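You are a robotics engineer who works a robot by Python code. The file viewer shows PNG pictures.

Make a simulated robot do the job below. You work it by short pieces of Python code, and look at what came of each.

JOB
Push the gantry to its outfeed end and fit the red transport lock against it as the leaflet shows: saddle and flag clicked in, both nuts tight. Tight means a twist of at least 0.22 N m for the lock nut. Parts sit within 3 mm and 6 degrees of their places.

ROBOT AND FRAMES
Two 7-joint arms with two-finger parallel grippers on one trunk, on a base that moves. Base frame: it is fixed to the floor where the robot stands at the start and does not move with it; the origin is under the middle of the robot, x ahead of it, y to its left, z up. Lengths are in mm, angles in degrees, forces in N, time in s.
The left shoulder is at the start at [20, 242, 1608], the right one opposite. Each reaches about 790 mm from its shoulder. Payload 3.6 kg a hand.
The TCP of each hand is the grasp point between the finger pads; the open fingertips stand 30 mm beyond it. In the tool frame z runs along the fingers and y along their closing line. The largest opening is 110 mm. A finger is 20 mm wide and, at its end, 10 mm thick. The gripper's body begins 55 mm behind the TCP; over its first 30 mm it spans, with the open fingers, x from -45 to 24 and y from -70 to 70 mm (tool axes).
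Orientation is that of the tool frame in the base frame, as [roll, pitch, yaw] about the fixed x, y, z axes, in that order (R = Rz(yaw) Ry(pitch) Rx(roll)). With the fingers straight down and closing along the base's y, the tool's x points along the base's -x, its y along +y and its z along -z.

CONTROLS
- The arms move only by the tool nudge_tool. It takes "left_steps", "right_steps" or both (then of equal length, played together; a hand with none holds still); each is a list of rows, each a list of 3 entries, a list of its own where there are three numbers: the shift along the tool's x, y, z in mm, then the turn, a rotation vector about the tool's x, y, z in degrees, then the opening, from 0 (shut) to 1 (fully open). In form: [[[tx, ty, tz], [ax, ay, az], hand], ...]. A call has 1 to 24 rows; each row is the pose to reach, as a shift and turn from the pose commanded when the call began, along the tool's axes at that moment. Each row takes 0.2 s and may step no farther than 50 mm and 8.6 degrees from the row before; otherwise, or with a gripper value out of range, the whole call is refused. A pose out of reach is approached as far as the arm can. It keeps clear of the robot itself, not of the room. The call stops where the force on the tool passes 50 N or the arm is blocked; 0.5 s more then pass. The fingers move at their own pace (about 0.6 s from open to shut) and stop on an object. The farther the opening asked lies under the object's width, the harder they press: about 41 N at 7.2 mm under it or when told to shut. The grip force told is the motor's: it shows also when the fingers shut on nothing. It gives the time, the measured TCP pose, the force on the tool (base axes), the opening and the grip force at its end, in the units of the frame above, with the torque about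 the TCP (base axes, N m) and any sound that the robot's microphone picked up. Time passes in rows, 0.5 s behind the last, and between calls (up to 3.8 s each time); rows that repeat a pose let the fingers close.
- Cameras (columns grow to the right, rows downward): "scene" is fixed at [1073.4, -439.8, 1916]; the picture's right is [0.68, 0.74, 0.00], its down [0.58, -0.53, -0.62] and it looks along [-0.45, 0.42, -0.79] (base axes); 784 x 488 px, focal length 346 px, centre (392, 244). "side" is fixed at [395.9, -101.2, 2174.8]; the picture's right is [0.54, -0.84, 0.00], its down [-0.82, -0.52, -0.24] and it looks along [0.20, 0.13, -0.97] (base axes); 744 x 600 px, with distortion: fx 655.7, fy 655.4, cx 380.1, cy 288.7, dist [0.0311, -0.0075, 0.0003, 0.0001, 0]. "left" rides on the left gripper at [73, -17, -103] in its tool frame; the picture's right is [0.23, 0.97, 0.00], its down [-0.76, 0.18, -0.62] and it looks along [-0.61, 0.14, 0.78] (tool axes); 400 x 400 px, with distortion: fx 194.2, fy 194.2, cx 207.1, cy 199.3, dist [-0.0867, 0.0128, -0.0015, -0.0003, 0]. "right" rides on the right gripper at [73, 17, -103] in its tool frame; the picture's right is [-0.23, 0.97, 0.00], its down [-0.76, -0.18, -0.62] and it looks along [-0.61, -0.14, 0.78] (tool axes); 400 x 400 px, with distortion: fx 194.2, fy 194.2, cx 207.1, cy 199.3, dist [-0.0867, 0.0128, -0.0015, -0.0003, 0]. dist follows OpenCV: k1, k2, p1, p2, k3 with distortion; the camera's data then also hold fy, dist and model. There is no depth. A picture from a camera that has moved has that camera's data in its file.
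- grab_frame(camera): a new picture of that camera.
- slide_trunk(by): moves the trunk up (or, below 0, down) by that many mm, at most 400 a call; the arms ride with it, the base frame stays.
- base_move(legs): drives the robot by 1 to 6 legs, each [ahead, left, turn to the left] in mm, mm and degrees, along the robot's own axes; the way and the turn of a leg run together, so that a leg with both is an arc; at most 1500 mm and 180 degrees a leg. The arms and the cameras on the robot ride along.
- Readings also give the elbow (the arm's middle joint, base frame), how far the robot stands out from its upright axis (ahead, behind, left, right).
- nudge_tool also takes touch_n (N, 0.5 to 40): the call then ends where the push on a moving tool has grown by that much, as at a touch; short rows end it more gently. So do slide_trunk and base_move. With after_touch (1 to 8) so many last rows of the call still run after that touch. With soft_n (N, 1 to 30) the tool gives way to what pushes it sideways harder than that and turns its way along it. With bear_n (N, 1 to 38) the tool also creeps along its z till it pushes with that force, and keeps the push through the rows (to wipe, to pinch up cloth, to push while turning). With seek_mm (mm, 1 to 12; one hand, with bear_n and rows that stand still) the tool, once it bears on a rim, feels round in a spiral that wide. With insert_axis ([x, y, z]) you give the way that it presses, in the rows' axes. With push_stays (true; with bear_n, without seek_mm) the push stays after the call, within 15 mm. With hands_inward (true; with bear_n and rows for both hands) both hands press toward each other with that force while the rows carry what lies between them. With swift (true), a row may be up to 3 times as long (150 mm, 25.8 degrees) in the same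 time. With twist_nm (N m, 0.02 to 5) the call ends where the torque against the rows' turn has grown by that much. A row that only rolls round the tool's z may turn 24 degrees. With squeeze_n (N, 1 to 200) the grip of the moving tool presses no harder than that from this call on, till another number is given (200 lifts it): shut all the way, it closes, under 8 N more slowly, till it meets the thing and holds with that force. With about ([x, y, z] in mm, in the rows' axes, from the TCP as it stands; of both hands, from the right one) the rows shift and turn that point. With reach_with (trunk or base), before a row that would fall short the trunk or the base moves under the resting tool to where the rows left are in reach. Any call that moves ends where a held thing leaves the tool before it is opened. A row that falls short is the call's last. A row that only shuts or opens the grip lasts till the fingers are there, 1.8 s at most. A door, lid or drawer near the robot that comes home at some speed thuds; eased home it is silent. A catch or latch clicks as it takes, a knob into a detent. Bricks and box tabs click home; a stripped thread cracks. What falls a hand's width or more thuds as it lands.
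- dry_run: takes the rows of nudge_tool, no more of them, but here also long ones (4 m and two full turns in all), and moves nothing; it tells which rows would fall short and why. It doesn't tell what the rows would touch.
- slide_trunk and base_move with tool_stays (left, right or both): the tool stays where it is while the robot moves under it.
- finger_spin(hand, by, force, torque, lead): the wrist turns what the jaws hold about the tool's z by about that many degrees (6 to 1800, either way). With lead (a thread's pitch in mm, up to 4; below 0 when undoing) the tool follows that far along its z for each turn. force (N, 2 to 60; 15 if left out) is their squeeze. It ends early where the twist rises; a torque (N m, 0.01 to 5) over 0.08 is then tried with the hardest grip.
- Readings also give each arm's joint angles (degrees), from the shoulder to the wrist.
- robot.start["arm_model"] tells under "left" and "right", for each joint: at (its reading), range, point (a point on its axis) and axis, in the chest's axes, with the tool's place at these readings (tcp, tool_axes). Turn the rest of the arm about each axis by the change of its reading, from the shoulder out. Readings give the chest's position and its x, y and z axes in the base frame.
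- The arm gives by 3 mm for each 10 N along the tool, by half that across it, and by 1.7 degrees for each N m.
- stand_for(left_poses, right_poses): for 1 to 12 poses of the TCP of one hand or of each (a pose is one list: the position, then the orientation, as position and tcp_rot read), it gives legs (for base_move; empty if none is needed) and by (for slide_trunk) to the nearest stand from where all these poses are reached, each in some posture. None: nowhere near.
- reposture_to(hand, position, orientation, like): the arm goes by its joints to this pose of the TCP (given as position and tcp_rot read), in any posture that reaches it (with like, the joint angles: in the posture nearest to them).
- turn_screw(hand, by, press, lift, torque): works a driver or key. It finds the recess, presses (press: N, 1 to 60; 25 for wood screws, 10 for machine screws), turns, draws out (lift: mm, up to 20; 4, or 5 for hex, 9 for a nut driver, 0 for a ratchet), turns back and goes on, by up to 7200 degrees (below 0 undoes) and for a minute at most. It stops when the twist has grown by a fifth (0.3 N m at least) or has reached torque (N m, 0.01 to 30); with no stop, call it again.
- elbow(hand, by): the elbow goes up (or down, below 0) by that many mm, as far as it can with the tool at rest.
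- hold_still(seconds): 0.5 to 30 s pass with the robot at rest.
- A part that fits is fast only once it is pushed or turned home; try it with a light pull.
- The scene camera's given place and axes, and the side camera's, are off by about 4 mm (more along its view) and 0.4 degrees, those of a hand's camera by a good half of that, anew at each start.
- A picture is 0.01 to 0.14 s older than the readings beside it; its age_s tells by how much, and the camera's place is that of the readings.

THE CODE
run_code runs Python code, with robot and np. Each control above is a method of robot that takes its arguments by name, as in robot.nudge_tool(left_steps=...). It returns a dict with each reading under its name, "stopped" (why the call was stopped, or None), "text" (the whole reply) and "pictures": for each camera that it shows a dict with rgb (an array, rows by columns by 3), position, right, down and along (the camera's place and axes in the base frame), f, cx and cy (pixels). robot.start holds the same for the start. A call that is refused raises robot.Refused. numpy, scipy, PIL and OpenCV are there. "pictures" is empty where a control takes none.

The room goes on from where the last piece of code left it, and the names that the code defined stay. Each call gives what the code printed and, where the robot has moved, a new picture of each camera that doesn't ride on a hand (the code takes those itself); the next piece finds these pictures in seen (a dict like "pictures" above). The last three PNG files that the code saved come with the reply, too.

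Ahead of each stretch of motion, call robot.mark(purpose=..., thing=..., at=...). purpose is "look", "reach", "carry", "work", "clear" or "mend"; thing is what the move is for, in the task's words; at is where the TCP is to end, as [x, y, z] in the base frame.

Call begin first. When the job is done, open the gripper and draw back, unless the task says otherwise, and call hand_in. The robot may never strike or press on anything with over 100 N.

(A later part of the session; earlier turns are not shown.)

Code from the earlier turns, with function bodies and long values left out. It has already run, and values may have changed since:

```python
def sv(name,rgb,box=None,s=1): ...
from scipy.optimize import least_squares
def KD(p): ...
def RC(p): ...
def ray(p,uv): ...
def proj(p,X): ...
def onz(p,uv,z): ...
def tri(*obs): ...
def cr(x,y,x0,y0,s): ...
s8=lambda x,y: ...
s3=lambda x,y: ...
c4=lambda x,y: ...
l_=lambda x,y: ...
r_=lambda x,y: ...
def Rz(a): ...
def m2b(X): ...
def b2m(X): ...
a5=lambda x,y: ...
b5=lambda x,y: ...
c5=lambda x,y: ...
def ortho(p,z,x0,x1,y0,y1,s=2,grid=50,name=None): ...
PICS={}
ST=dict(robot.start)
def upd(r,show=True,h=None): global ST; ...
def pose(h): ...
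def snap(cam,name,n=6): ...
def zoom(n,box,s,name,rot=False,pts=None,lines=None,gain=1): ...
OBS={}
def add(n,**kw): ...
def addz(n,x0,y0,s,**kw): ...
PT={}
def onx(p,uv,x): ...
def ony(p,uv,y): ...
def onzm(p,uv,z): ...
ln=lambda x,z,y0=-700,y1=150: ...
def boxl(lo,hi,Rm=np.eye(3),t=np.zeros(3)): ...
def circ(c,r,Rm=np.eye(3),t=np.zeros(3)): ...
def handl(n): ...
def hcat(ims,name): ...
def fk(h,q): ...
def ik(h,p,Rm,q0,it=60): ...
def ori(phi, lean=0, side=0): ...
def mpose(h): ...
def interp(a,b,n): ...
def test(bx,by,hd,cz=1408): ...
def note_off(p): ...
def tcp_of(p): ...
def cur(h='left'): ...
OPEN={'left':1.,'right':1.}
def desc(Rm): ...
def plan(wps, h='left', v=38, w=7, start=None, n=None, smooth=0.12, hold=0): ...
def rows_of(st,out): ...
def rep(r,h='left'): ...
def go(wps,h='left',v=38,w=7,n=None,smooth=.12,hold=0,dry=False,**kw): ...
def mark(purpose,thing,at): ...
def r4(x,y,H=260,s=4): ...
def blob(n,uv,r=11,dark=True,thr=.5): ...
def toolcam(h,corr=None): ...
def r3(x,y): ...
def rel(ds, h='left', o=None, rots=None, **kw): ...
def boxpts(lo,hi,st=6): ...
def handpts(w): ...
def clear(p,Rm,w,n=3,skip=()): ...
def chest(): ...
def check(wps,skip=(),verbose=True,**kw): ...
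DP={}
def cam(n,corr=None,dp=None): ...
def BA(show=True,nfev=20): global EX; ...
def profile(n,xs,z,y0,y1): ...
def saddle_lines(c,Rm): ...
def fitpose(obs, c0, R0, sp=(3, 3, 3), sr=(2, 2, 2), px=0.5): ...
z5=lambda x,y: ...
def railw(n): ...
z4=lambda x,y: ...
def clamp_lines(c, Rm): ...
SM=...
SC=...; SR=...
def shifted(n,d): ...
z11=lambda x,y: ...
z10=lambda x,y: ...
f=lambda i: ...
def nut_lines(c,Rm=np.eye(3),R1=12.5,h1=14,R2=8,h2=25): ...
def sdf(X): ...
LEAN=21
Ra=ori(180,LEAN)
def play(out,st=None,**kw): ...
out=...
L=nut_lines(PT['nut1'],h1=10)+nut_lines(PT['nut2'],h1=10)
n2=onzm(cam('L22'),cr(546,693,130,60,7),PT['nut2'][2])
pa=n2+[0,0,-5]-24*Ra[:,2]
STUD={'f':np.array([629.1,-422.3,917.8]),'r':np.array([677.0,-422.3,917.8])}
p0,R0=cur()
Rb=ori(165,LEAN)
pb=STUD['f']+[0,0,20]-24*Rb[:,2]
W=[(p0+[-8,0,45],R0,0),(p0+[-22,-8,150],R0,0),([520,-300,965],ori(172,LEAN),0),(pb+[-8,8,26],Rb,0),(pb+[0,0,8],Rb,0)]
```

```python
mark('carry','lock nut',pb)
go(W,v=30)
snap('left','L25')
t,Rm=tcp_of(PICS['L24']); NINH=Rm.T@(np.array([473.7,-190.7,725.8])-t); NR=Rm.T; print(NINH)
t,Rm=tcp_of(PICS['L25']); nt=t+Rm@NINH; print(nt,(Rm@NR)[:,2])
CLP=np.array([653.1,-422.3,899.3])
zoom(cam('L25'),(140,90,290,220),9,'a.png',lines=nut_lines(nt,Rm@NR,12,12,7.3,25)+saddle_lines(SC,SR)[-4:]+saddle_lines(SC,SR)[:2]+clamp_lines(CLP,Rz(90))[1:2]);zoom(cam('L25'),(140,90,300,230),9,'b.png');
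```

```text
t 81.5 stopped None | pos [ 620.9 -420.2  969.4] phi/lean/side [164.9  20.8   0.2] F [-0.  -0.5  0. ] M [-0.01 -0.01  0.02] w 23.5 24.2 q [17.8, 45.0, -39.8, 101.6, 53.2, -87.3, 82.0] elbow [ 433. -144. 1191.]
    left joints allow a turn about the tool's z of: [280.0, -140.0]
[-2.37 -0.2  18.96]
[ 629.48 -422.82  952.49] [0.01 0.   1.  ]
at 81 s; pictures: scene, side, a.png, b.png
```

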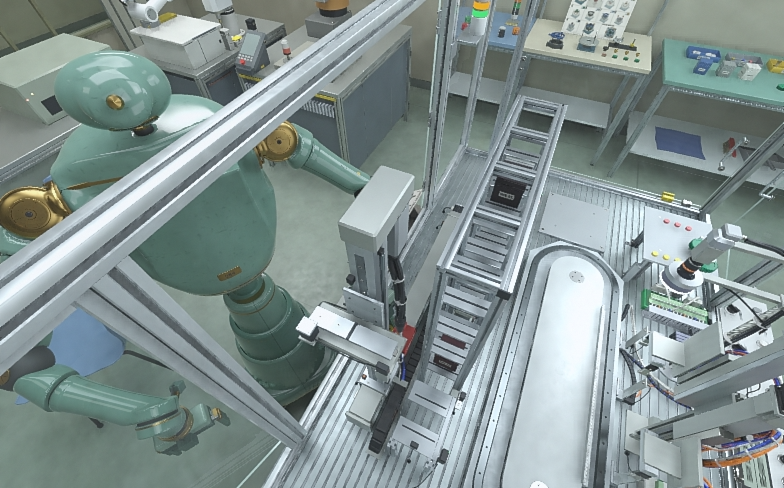

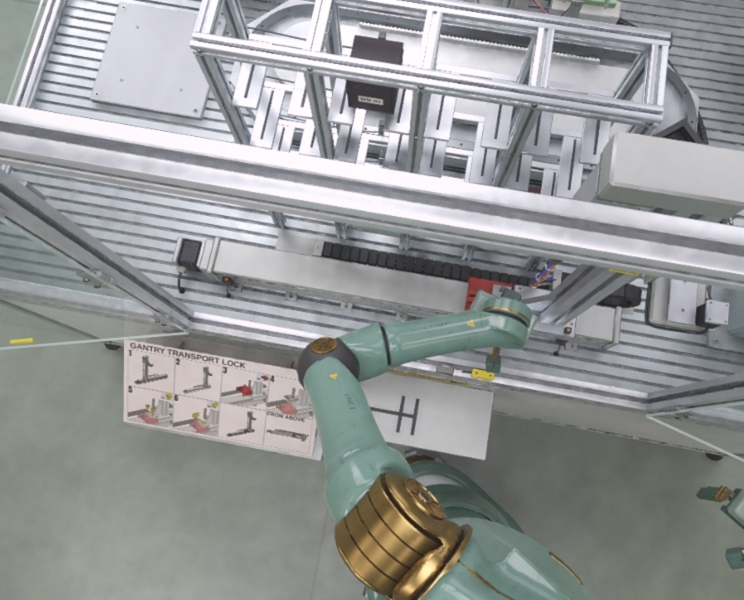

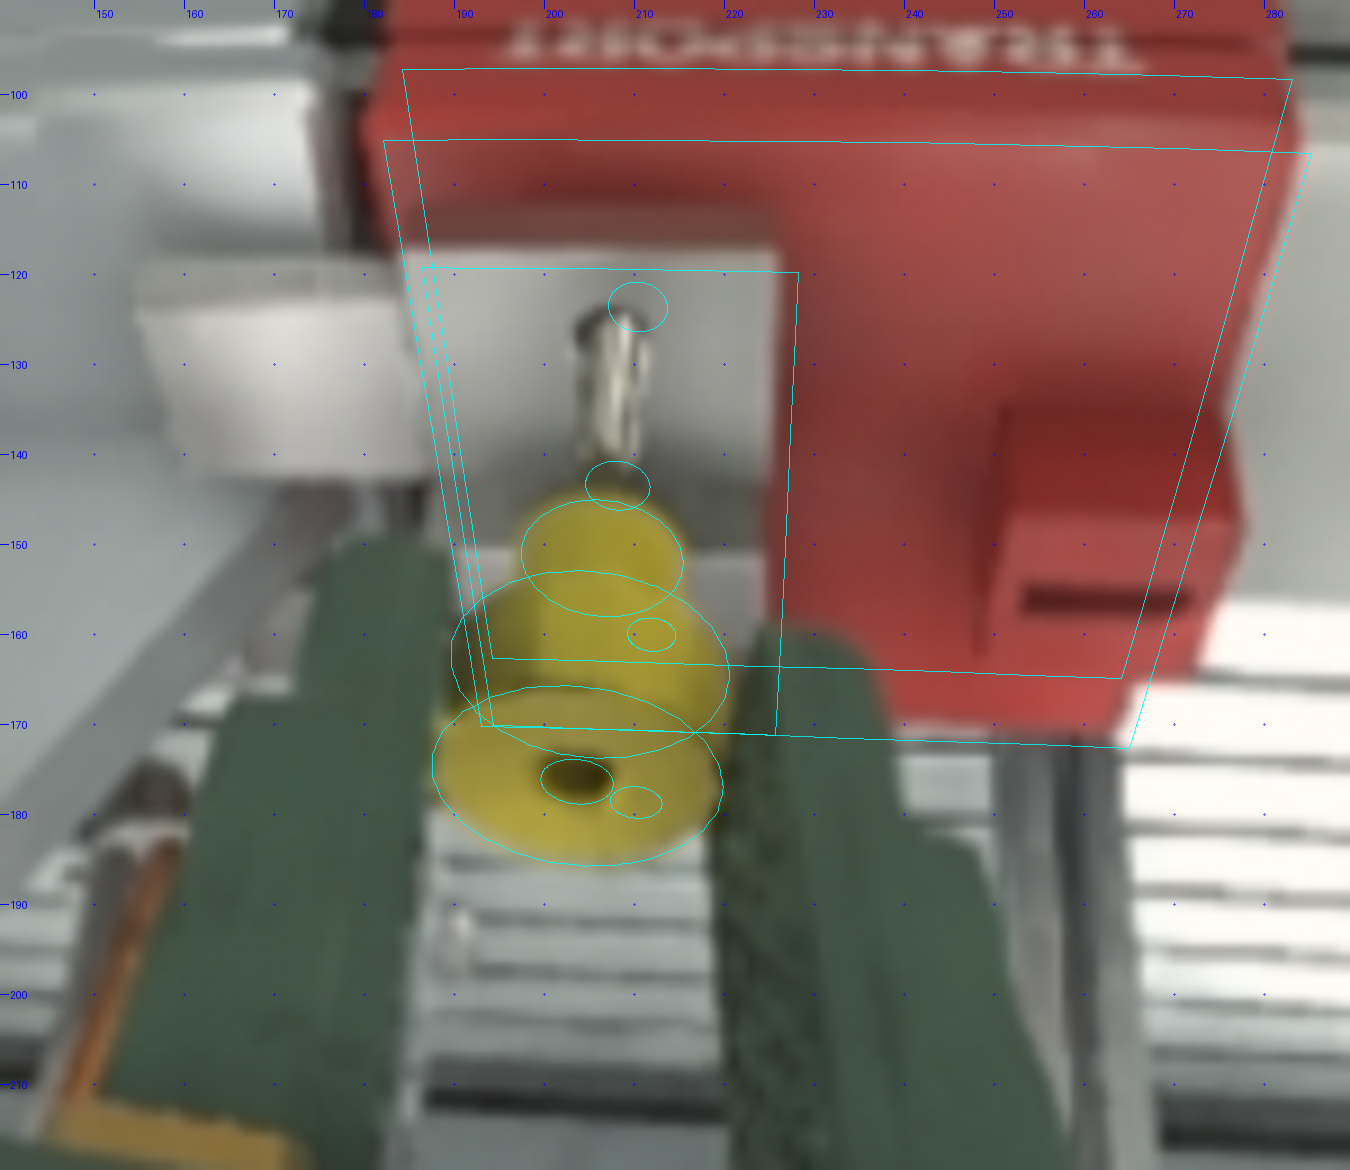

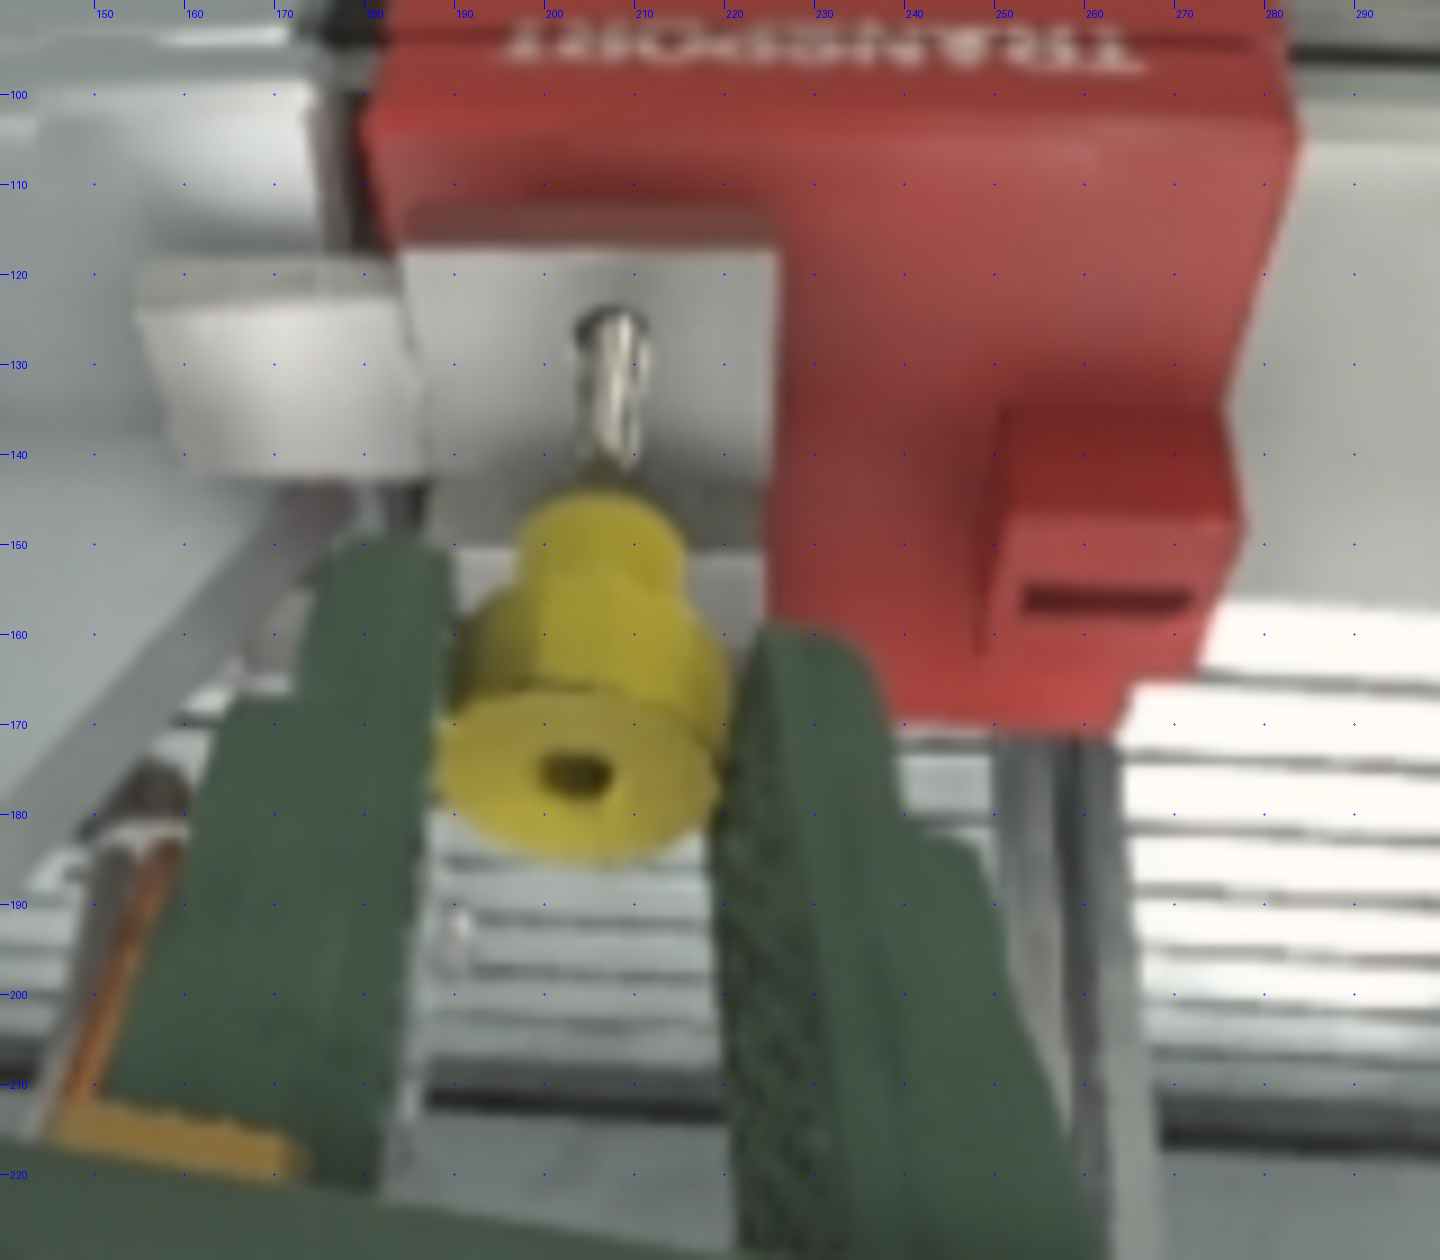

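```python
ks=['ft4','ft5','grom','sw2a','sw2b','Eled','led2','Eph2']
zoom(cam('L25'),(0,0,400,230),4,'a.png',pts=np.array([PT[k] for k in ks]));
print({k:proj(cam('L25'),m2b(PT[k])).round(1) for k in ks}, b2m(PICS['L25']['tcp']),pb+[0,0,8])
```

```text
{'ft4': array([276.5,  59.6]), 'ft5': array([164.2,  60.3]), 'grom': array([83.1, 42.7]), 'sw2a': array([ 240.9, -101.3]), 'sw2b': array([188. , -96.7]), 'Eled': array([ 58.3, 123.5]), 'led2': array([73.7, 84.1]), 'Eph2': array([178.8, 164.8])} [ 621.91 -418.94  969.2 ] [ 620.79 -420.07  968.21]
at 81 s; pictures: a.png
```

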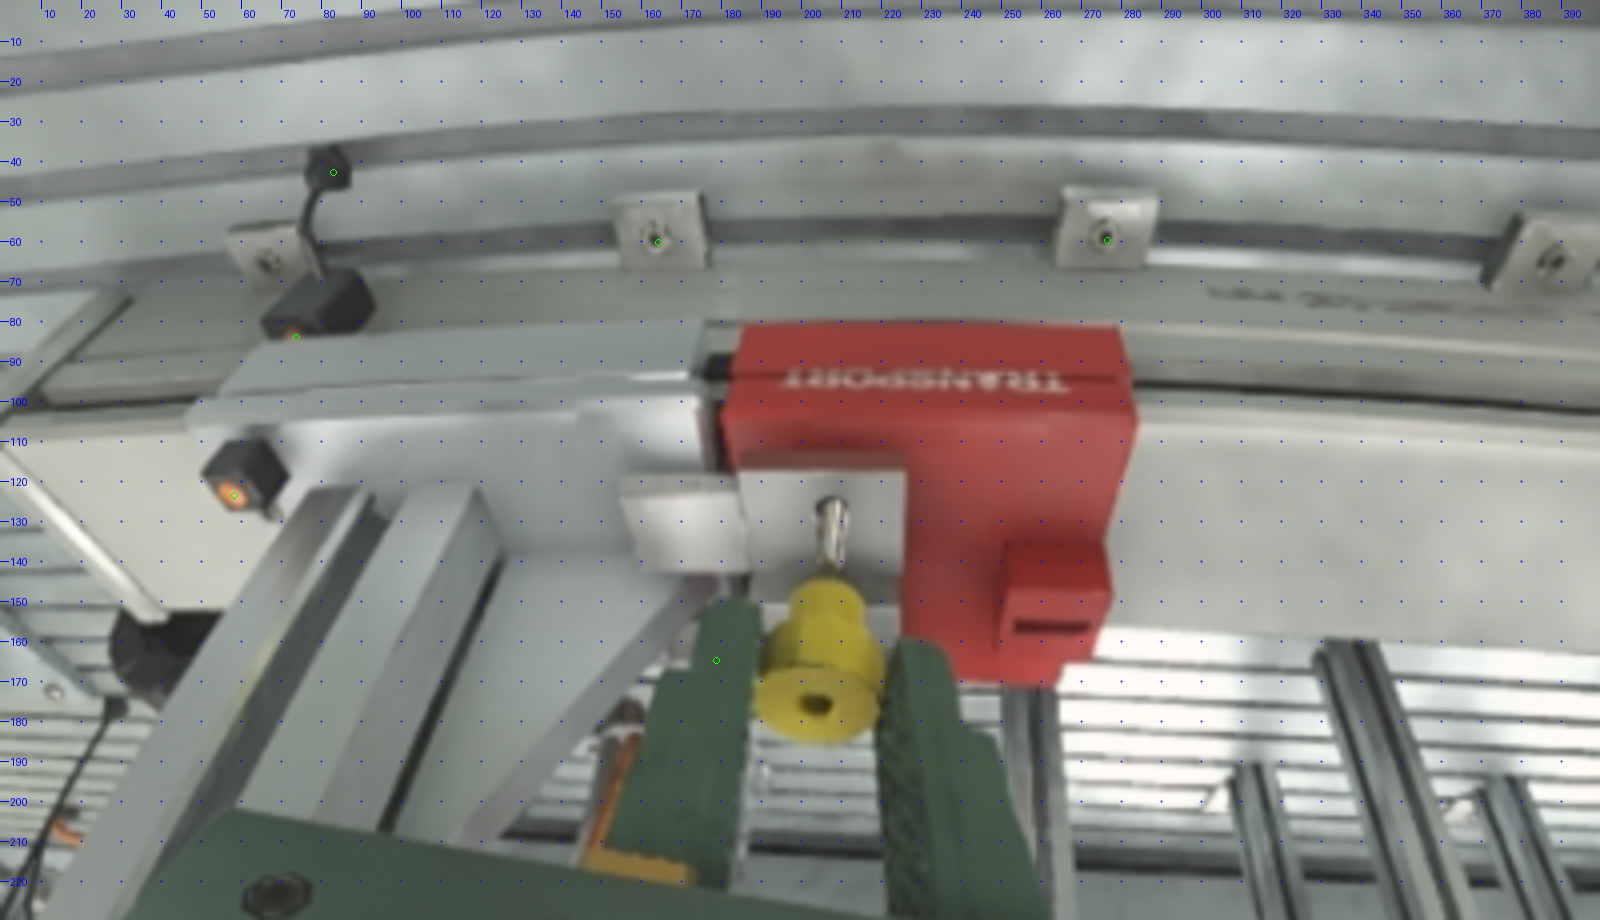

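```python
addz('L25',0,0,4,ft4=(1106,237),ft5=(655,239),grom=(329,168),Eled=(231,494),ft3=(1554,262))
addz('L25',140,90,9,Sbl=(1307,135),Sfl=(360,124),Sbr=(1114,735),Sslot=(1106,600),Kbl=(781,250),Kfl=(403,248),Khole=(611,332))
addz('L18',150,55,10,Sbl=(183,145),Sbr=(1162,398),Sslot=(662,434),Sfl=(78,1066),Sb1=(293,893),Sb2=(751,993),ft4=(278,84))
addz('L18',140,100,11,grom=(103,1088))
addz('L21',140,70,8,Sbl=(387,53),Sbr=(1105,332),Sslot=(737,353),Sfl=(212,733),Sfr=(792,893),grom=(76,928),Kbl=(341,511))
addz('L20',140,90,10,Sslot=(815,198),Sfl=(113,918),Kbl=(233,548),Khole=(334,762),grom=(44,1213))
BA(show=['Sbl','Sbr','Sfl','Sfr','Sst1','Sst2','Sslot','Sb1','Sb2','Kbl','Khole','ft4'],nfev=12)
SC,SR=fitpose([(cam(n),X,u) for k,X in SM.items() for n,u in OBS[k].items()],np.array([653,-404,890.5]),Rz(90),sr=(.1,.1,.3)); print(SC)
print('nut',nt+b2m(DP['L25'][:3]))
```

```text
scene [ 0.27  1.01  0.02  0.01 -0.1   0.02]
side [ 1.08  1.45  3.38 -0.1  -0.02  0.16]
left [ 1.46  1.93  0.46  0.01  0.19 -0.01]
right [-1.32  0.57 -2.04 -0.06  0.37  0.06]
base [-0.87  0.49  0.26  0.    0.   -0.06]
[ 23.11  46.27  25.44 -64.7    9.7    1.15] 101.7449100192811
L1 [-0.15  0.09  0.66] [-0.05  0.03 -0.04] [ 0.46  0.17 -0.51]
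L10 [-0.66  0.58  0.56] [ 0.01  0.03 -0.03] [ 0.66  0.74 -0.17]
L12 [-1.09  0.79  0.02] [ 0.02  0.05 -0.01] [-2.44  0.36  1.16]
L15 [ 0.15  1.09 -0.12] [ 0.02  0.   -0.01] [ 0.39  0.68 -0.54]
L16 [ 0.39 -0.33  0.46] [-0.03 -0.04 -0.  ] [ 0.41 -0.75 -0.98]
L18 [-0.44  1.11 -0.19] [ 0.02  0.04 -0.01] [-0.98 -0.08 -0.64]
L2 [-0.11  0.18 -0.79] [ 0.03  0.06 -0.01] [-0.7   0.14  0.28]
L20 [ 0.06 -1.09 -0.41] [ 0.01 -0.03 -0.01] [ 1.18 -0.18  0.13]
L21 [ 0.74 -0.47  0.26] [ 0.01 -0.06  0.05] [ 1.54 -1.62  1.53]
L25 [ 0.14  0.18 -0.29] [-0.02 -0.01  0.12] [ 1.01  1.3  -0.18]
L3 [-0.18 -0.74 -0.18] [-0.04 -0.   -0.01] [ 0.16 -0.46  0.85]
L7 [ 0.53 -0.51  0.44] [-0.   -0.02 -0.01] [ 0.64 -0.84  1.24]
L8 [ 0.09  0.05 -1.88] [ 0.06 -0.08 -0.02] [ 1.71  0.52 -0.44]
L9 [-0.21 -0.38 -0.23] [ 0.03  0.01 -0.1 ] [1.22 0.43 1.22]
R1 [ 0.29  0.06 -0.52] [-0.06 -0.02  0.  ] [ 0.25  0.32 -0.32]
left0 [ 0.1  -0.07  0.69] [-0.08 -0.09  0.08] [ 1.61 -0.67  1.24]
right0 [-0.13 -0.11  1.31] [ 0.03 -0.01 -0.04] [-0.97 -0.35 -0.56]
ft4 [ 607.9 -357.9  809.7] {'L8': 0.2, 'S4': 0.3, 'L12': 0.2, 'L16': 0.1, 'L15': 0.1, 'L25': 0.3, 'L18': 0.1}
Sbl [ 610.1 -360.7  890.2] {'L16': 0.1, 'L15': 0.5, 'S6': 1.0, 'L25': 0.4, 'L18': 0.6, 'L21': 0.5}
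Sbr [ 696.8 -360.7  888.4] {'L16': 0.4, 'L15': 0.1, 'S6': 0.3, 'L25': 0.5, 'L18': 0.7, 'L21': 0.5}
Sfl [ 609.9 -447.2  891.1] {'L16': 0.4, 'S6': 0.6, 'L25': 0.0, 'L18': 0.3, 'L21': 0.3, 'L20': 0.6}
Sfr [ 698.  -449.2  886.4] {'L16': 0.1, 'S6': 0.2, 'L21': 0.1}
Sst2 [ 677.2 -423.7  916.8] {'L16': 0.1, 'S6': 0.2}
Sslot [ 653.1 -371.9  907.2] {'L16': 0.6, 'L15': 0.2, 'S6': 0.5, 'L25': 0.0, 'L18': 0.1, 'L21': 0.3, 'L20': 0.5}
Sb1 [ 628.8 -423.8  890.1] {'L16': 0.2, 'L15': 0.1, 'L18': 0.3}
Sb2 [ 677.4 -423.4  890.5] {'L16': 0.2, 'L15': 0.1, 'L18': 0.5}
Kbl [ 618.3 -407.6  897.8] {'L25': 0.1, 'L21': 0.2, 'L20': 0.2}
Khole [ 628.1 -424.   897.7] {'L25': 0.0, 'L20': 0.0}
res [-0.   0.6 -0.2  0.1  1.2 -0.5 -0.4  1.3  0.  -0.2 -0.5  0.8 -0.4  0.8 -0.5  0.6  0.4  0.2  0.9  1.  -1.4 -0.  -0.2  0.9  0.2 -0.3 -0.2 -0.8  1.6  1.1  0.7
 -0.6  0.9 -0.7  0.2 -1.3 -0.5 -0.1 -1.4  0.  -0.2 -0.  -0.4  0.1  0.3 -0.5 -0.6  0.2  0.2 -0.4  0.1 -0.  -0.2 -0.5 -0.3 -0.2 -0.3 -0.   0.4 -0.4 -0.1 -0.3
 -0.2  0.6 -0.6 -0.2  0.8  1.7 -0.1 -0.1  0.1  0.1 -0.1  0.6] drot [-0.11  0.01  0.14]
[ 652.86 -403.26  891.76]
nut [ 629.62 -422.64  952.2 ]
at 81 s; pictures: none, as the robot has not moved
```

```python
STUD={'f':np.array([628.8,-423.7,916.3]),'r':np.array([677.1,-423.5,916.3])}; SC=np.array([653,-403.9,890]); SR=Rz(90.1)
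zs=[3,6,8,10,12,14,16,18,20,22,24,26,28,30,32]
f=lambda i:min(1,(i+1)/2)
rel([[-.6*f(i),-1.0*f(i),-z] for i,z in enumerate(zs)],touch_n=4)
def nutview(n,name='a.png'):
    snap('left',n); t,Rm=tcp_of(PICS[n]); nt=t+Rm@NINH; print('nut top',nt)
    return zoom(cam(n),(150,105,270,210),9,name,lines=nut_lines(nt,Rm@NR,12,12,7.3,25))
nutview('L26');
```

```text
t 84.5 stopped stopped in row 12 (left hand): the force on the tool changed by as much as was asked; the commanded pose now lies on the row's line, as far along as the tool got | pos [ 619.  -420.2  946.4] phi/lean/side [165.   20.9   0.2] F [-0.6  0.9  2. ] M [-0.01  0.01  0.01] w 23.5 24.5 q [17.0, 43.2, -40.8, 98.0, 49.8, -83.4, 80.3] elbow [ 428. -150. 1181.]
    left joints allow a turn about the tool's z of: [300.0, -140.0] | stopped in row 12 (left hand): the force on the tool changed by as much as was asked; the commanded pose now lies on the row's line, as far along as the tool got
nut top [ 627.64 -422.8   929.57]
at 84 s; pictures: scene, side, a.png
```

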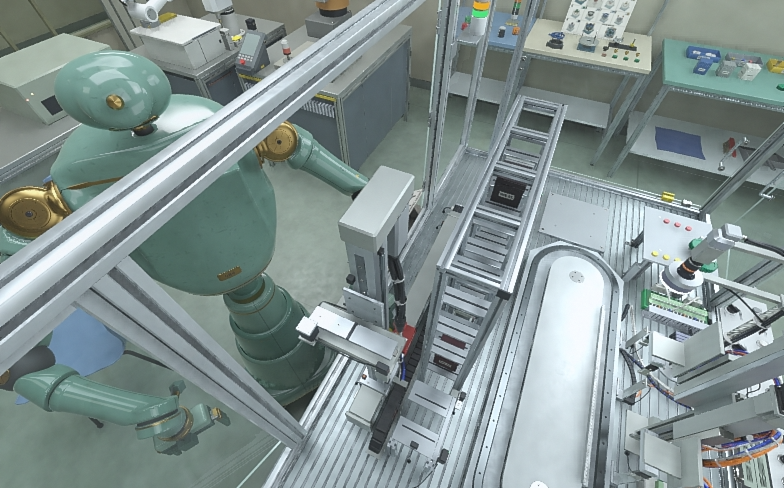

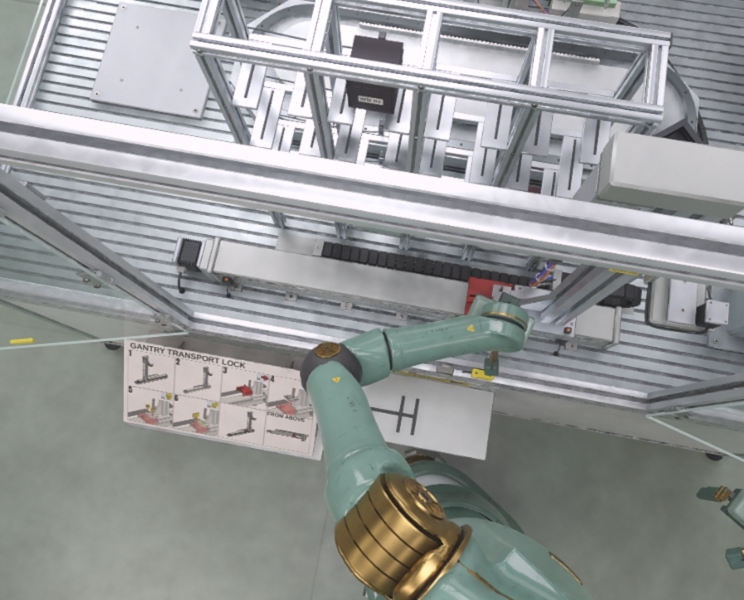

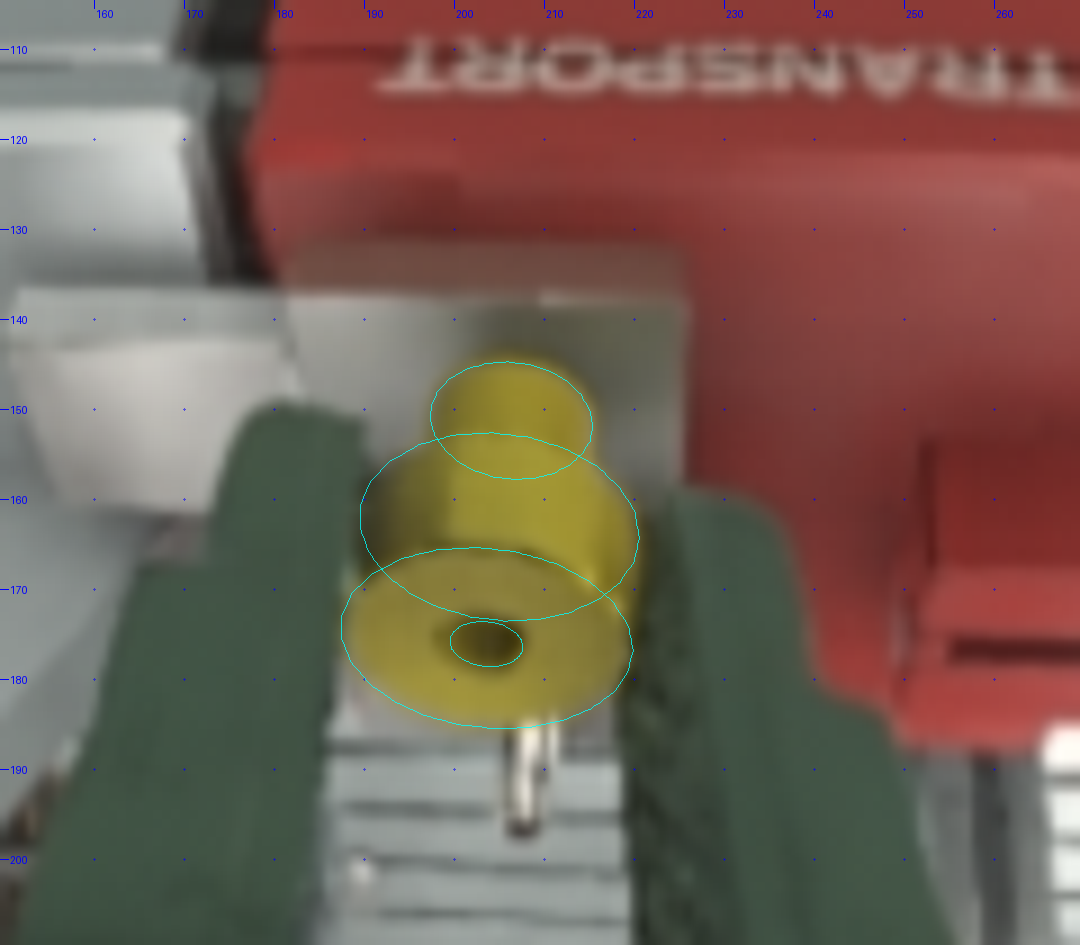

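```python
def arc(st,centre,angs,dz_per_turn=0,o=0):
    p0,R0=st; return [(centre+Rz(-a)@(p0-centre)+[0,0,-dz_per_turn*a/360],Rz(-a)@R0,o) for a in angs]
st=cur(); nc=st[0]+st[1]@NINH
out=arc(st,nc,[4,11,19,27,35,41,45],1.0)
pe,Re,_=out[-1]
Ru=ori(120,0); pu=np.array([nc[0],nc[1],nc[2]+18])
mark('work','lock nut',pu)
play(out,st,twist_nm=.15)
if ST['stopped'] is None:
    out2=[(pe,Re,.3),(pe,Re,.3)]+[(p,Rm,.3) for p,Rm in interp((pe,Re),(pu,Ru),4)]
    play(out2,(pe,Re))
snap('left','L27');zoom(cam('L27'),(150,105,270,210),9,'a.png',lines=nut_lines(np.r_[STUD['f'][:2],929.5],np.eye(3),12,12,7.3,25));
```

```text
t 86.1 stopped None | pos [ 624.9 -415.   946.1] phi/lean/side [120.4  20.8   0.4] F [-2.   1.1  1.2] M [-0.03  0.01 -0.02] w 23.5 24.5 q [21.8, 52.6, -47.5, 93.6, 68.0, -62.3, 21.2] elbow [ 448. -124. 1224.]
    left joints allow a turn about the tool's z of: [200.0, -190.0]
t 88.0 stopped None | pos [ 628.3 -422.2  948.7] phi/lean/side [119.9  -0.1   0. ] F [ 0.1  0.3 -0.7] M [-0.01  0.    0.03] w 33.0 0.0 q [35.8, 43.4, -54.7, 82.2, 81.7, -92.8, 30.5] elbow [ 479. -187. 1216.]
    left joints allow a turn about the tool's z of: [200.0, -140.0]
at 88 s; pictures: scene, side, a.png
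```

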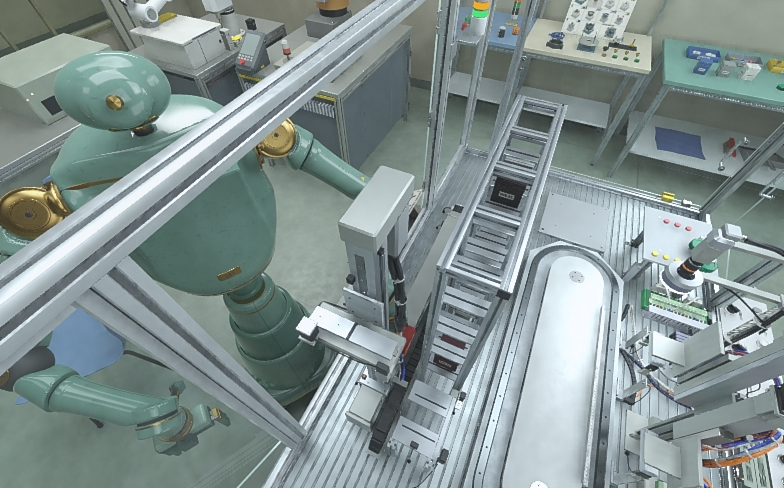

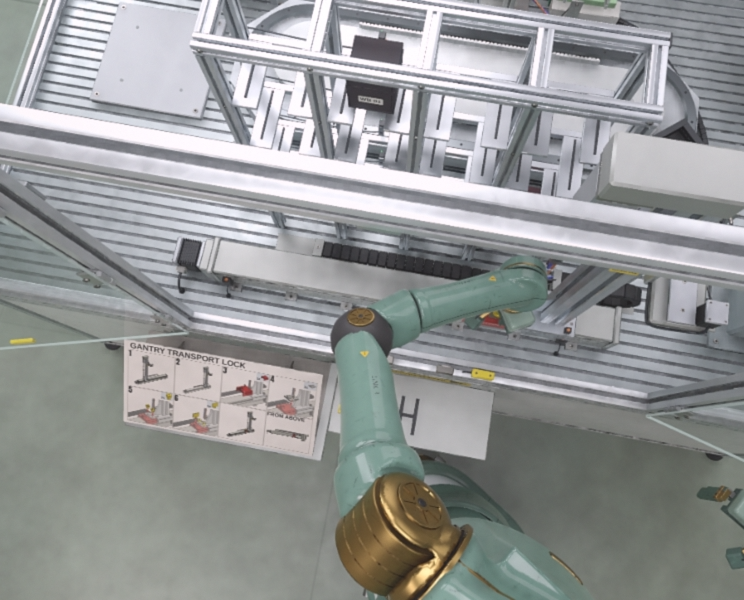

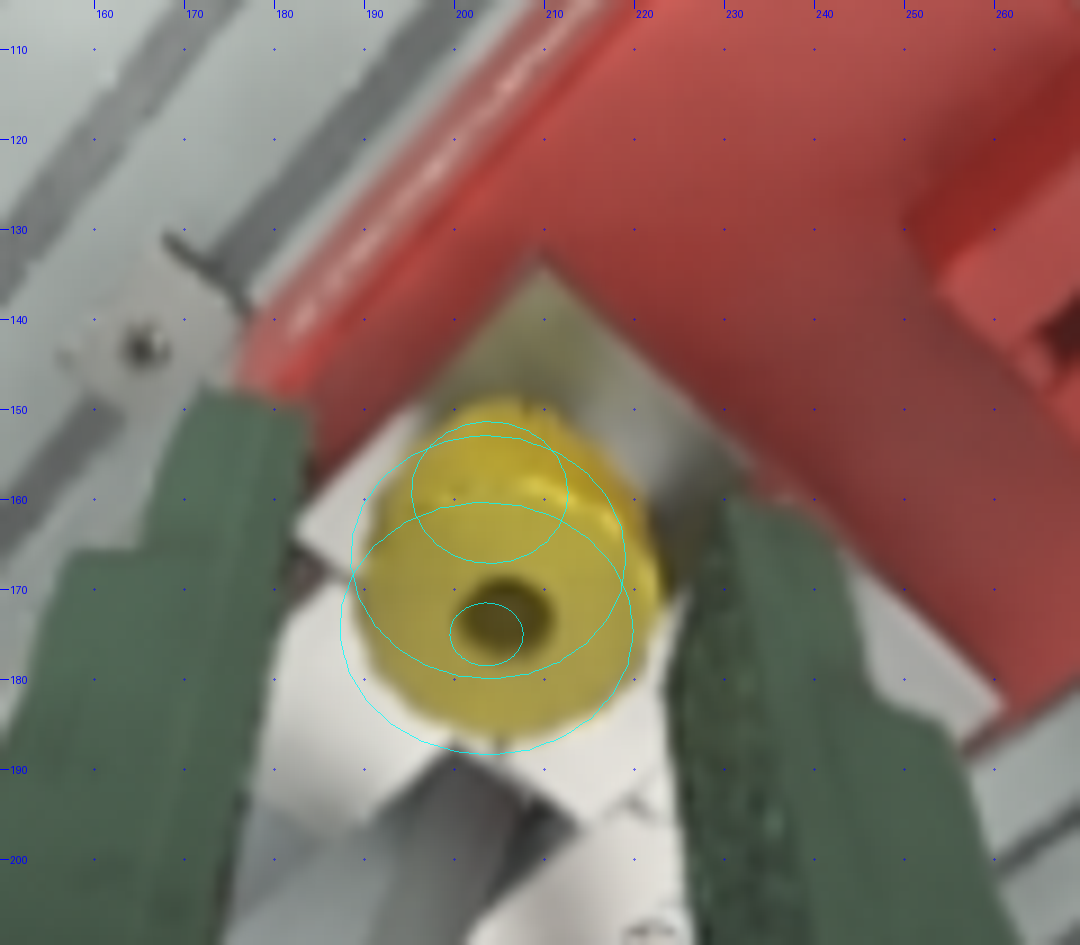

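```python
def intool(uv,z):
    o,d=ray(toolcam('left'),uv); return o+d*(z-o[2])/d[2]
z9=lambda x,y:cr(x,y,150,105,9)
def resect(n,obs,sp=1.2,sr=.1):
    def f(x): return np.r_[x[:3]/sp,x[3:]/sr,np.concatenate([(proj(cam(n,dp=x),m2b(X))-u)/.4 for X,u in obs])]
    s=least_squares(f,np.zeros(6),loss='soft_l1'); DP[n]=s.x; print('res',(s.fun[6:]*.4).round(1),'dp',b2m(s.x[:3])); return tcp_of(PICS[n])[0]+b2m(s.x[:3])
t=resect('L27',[(PT['ft5'],z9(141,349)),(PT['Kbl'],z9(540,262)),(PT['Sfl'],z9(245,392))]); print(t)
print(intool(z9(507,618),19),intool(z9(507,618),20),onzm(cam('L27'),z9(507,618),929.3))
zoom(cam('L27'),(100,40,330,230),6,'a.png',lines=nut_lines(np.r_[STUD['f'][:2],929.3],np.eye(3),12,12,7.3,25),pts=np.array([PT[k] for k in['ft4','ft5','Kbl','Sbl','Sbr','Sslot','grom']]));
```

```text
res [ 0.4 -0.   0.1 -0.4 -3.9  7.7] dp [-0.58 -1.28  1.32]
[ 627.75 -423.45  949.97]
[ 0.44  0.9  19.  ] [-0.14  1.03 20.  ] [ 629.01 -423.39  929.3 ]
at 88 s; pictures: a.png
```

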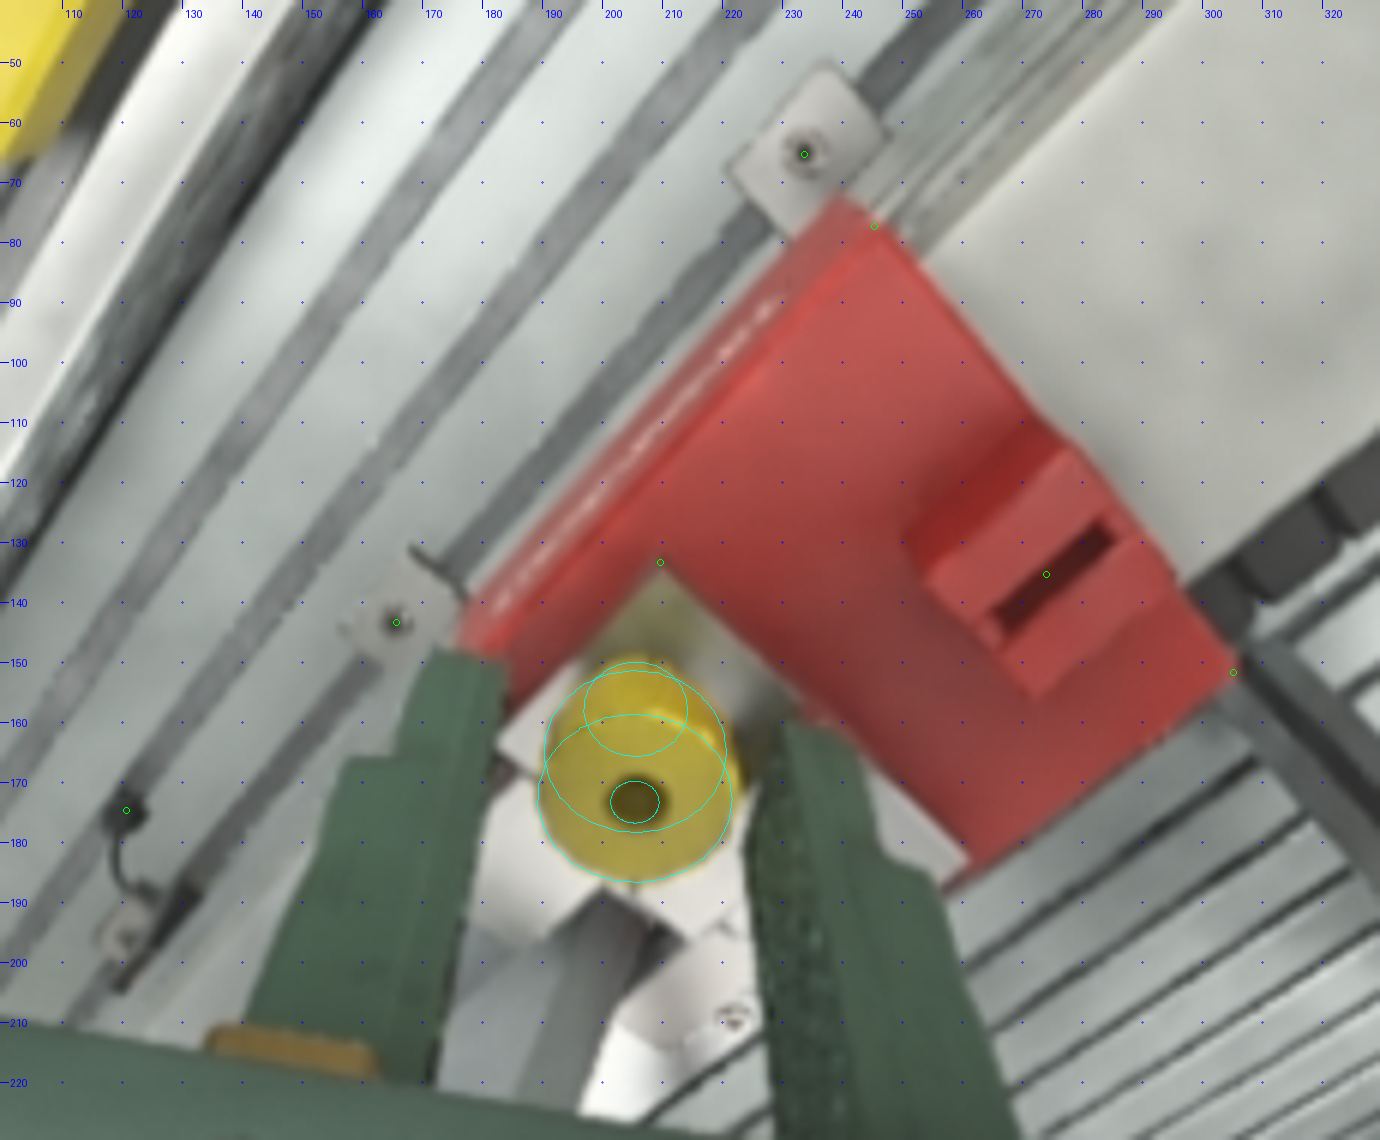

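```python
rel([[1.05,-.2,-1.5]],o=.2,squeeze_n=200)
r=robot.finger_spin(hand='left',by=360,force=15,torque=.32,lead=1.0); rep(r)
snap('left','L28')
KP=['ft4','ft5','Kbl','Sbl','Sbr','Sslot','grom','Eph1','Eph2']
zoom(cam('L28'),(100,40,330,230),6,'a.png',lines=nut_lines(np.r_[STUD['f'][:2],928.3],np.eye(3),12,12,7.3,25),pts=np.array([PT[k] for k in KP]));
```

```text
t 88.8 stopped None | pos [ 629.  -422.8  947.2] phi/lean/side [119.9  -0.1  -0.1] F [-2.6  1.5  4.2] M [-0.    0.02  0.01] w 24.4 11.5 q [35.9, 43.2, -54.7, 81.7, 81.7, -92.9, 30.2] elbow [ 480. -188. 1217.]
    left joints allow a turn about the tool's z of: [200.0, -140.0]
t 127.0 stopped the force on the tool changed by as much as was asked; the commanded pose is now the measured one | pos [ 628.2 -422.1  974.2] phi/lean/side [24.2  0.2 -0.1] F [-2.5  2.1  2.7] M [-0.11 -0.03 -0.06] w 109.5 0.0 q [40.8, 47.2, -60.0, 86.1, 86.8, -93.3, -62.4] elbow [ 491. -175. 1239.]
    heard: pop | fingers rolled: 205.0 | strokes: 4
at 127 s; pictures: scene, side, a.png
```

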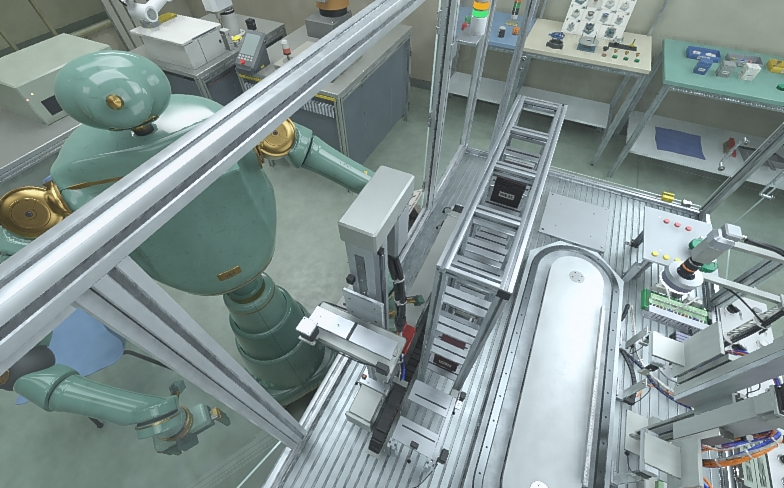

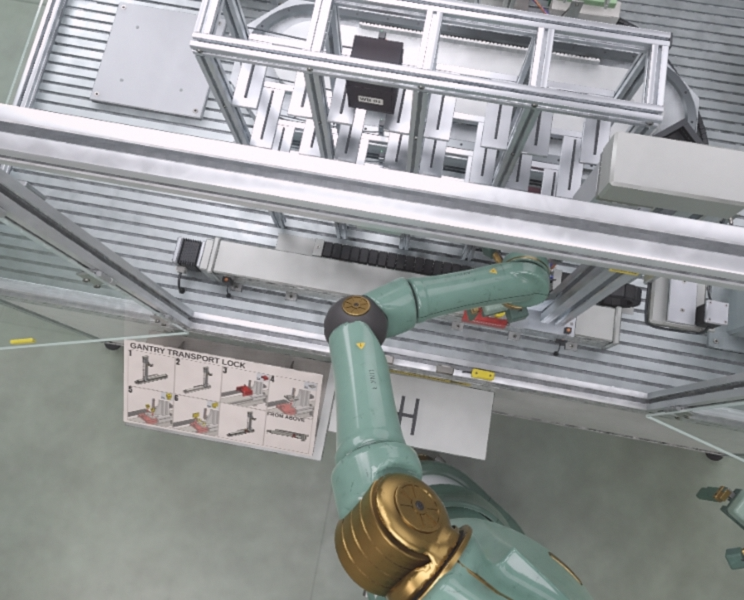

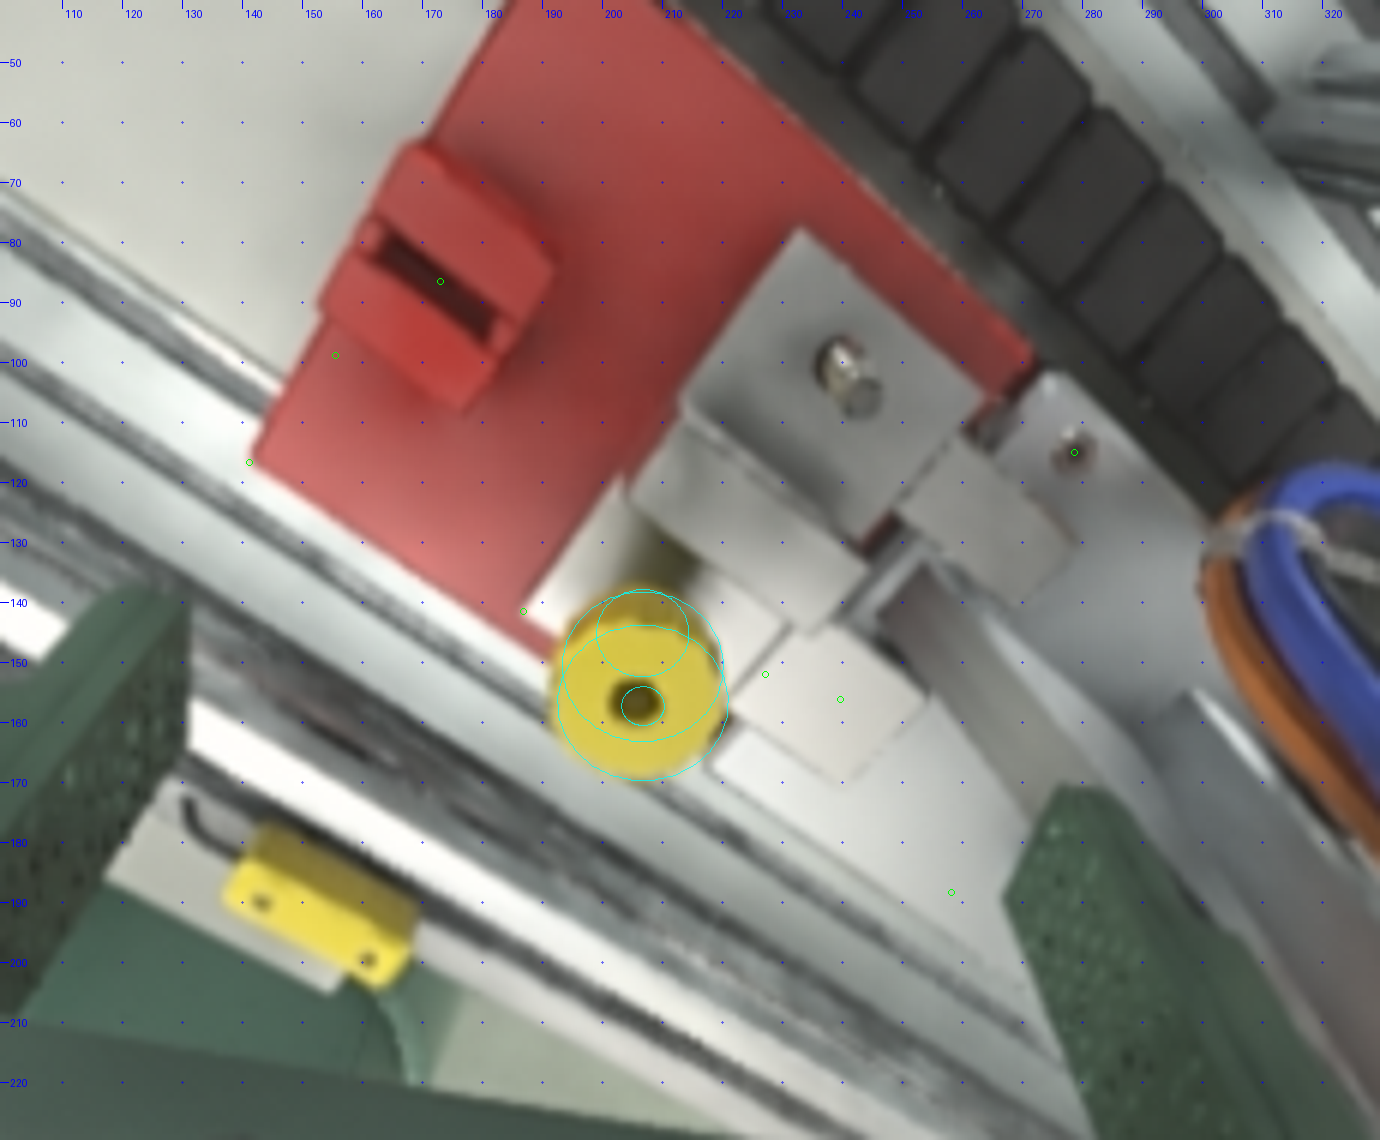

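```python
print(r['text'])
snap('side','S9');snap('scene','C9')
z6=lambda x,y:cr(x,y,100,40,6)
t=resect('L28',[(PT['Eph2'],z6(1074,453)),(PT['sw2a'],z6(262,903)),(PT['sw2b'],z6(369,961))]); print(t)
print(clear(t,cur()[1],110,4))
zoom(cam('L28'),(130,50,300,185),9,'a.png',lines=nut_lines(np.r_[STUD['f'][:2],928.3],np.eye(3),12,12,7.3,25)+clamp_lines(np.array([652.4,-423.7,897.8]),Rz(90))[1:2],pts=np.array([PT[k] for k in KP+['Sst2','Sfr']]));zoom(cam('S9'),(440,240,600,350),10,'b.png');zoom(cam('L28'),(0,0,400,260),4,'c.png');
```

```text
clock: 127.0
left_position: [742.0, -153.7, 973.9]
left_tcp_rot: [179.9, 0.3, 46.3]
left_contact_force: [-3.1, 1.0, 2.7]
left_moment: [-0.09, -0.07, -0.06]
left_gripper_width: 109.5
left_gripper_force: 0.0
left_joint angles: [40.8, 47.2, -60.0, 86.1, 86.8, -93.3, -62.4]
left_elbow: [520.9, 23.1, 1238.9]
right_position: [631.7, -685.8, 955.5]
right_tcp_rot: [180.0, -0.1, 169.8]
right_contact_force: [0.3, 0.2, -0.9]
right_moment: [-0.02, 0.0, 0.0]
right_gripper_width: 109.9
right_gripper_force: 0.1
right_joint angles: [41.3, 37.2, -65.5, 88.5, 81.2, -96.2, 75.1]
right_elbow: [391.3, -832.5, 1212.2]
trunk travel left (down, up): [-521.0, 242.0]
robot x, y, heading: [257.7, -391.5, -10.4]
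stands out: [496.0, 326.0, 529.0, 486.0]
chest position: [267.5, -392.9, 1406.3]
chest axes: [[0.9839, -0.1775, -0.0213], [0.1775, 0.9841, 0.0], [0.021, -0.0038, 0.9998]]
heard: pop
stopped: the force on the tool changed by as much as was asked; the commanded pose is now the measured one
fingers rolled: 205.0
strokes: 4
res [ 0.   0.   0.2 -0.  -0.2 -0. ] dp [ 0.07 -0.09 -0.12]
[ 628.3  -422.17  974.03]
[(-2.4, 'fing', 'gusset'), (10.9, 'fing', 'cable'), (11.5, 'body', 'cable'), (17.8, 'fing', 'col')]
at 127 s; pictures: a.png, b.png, c.png
```

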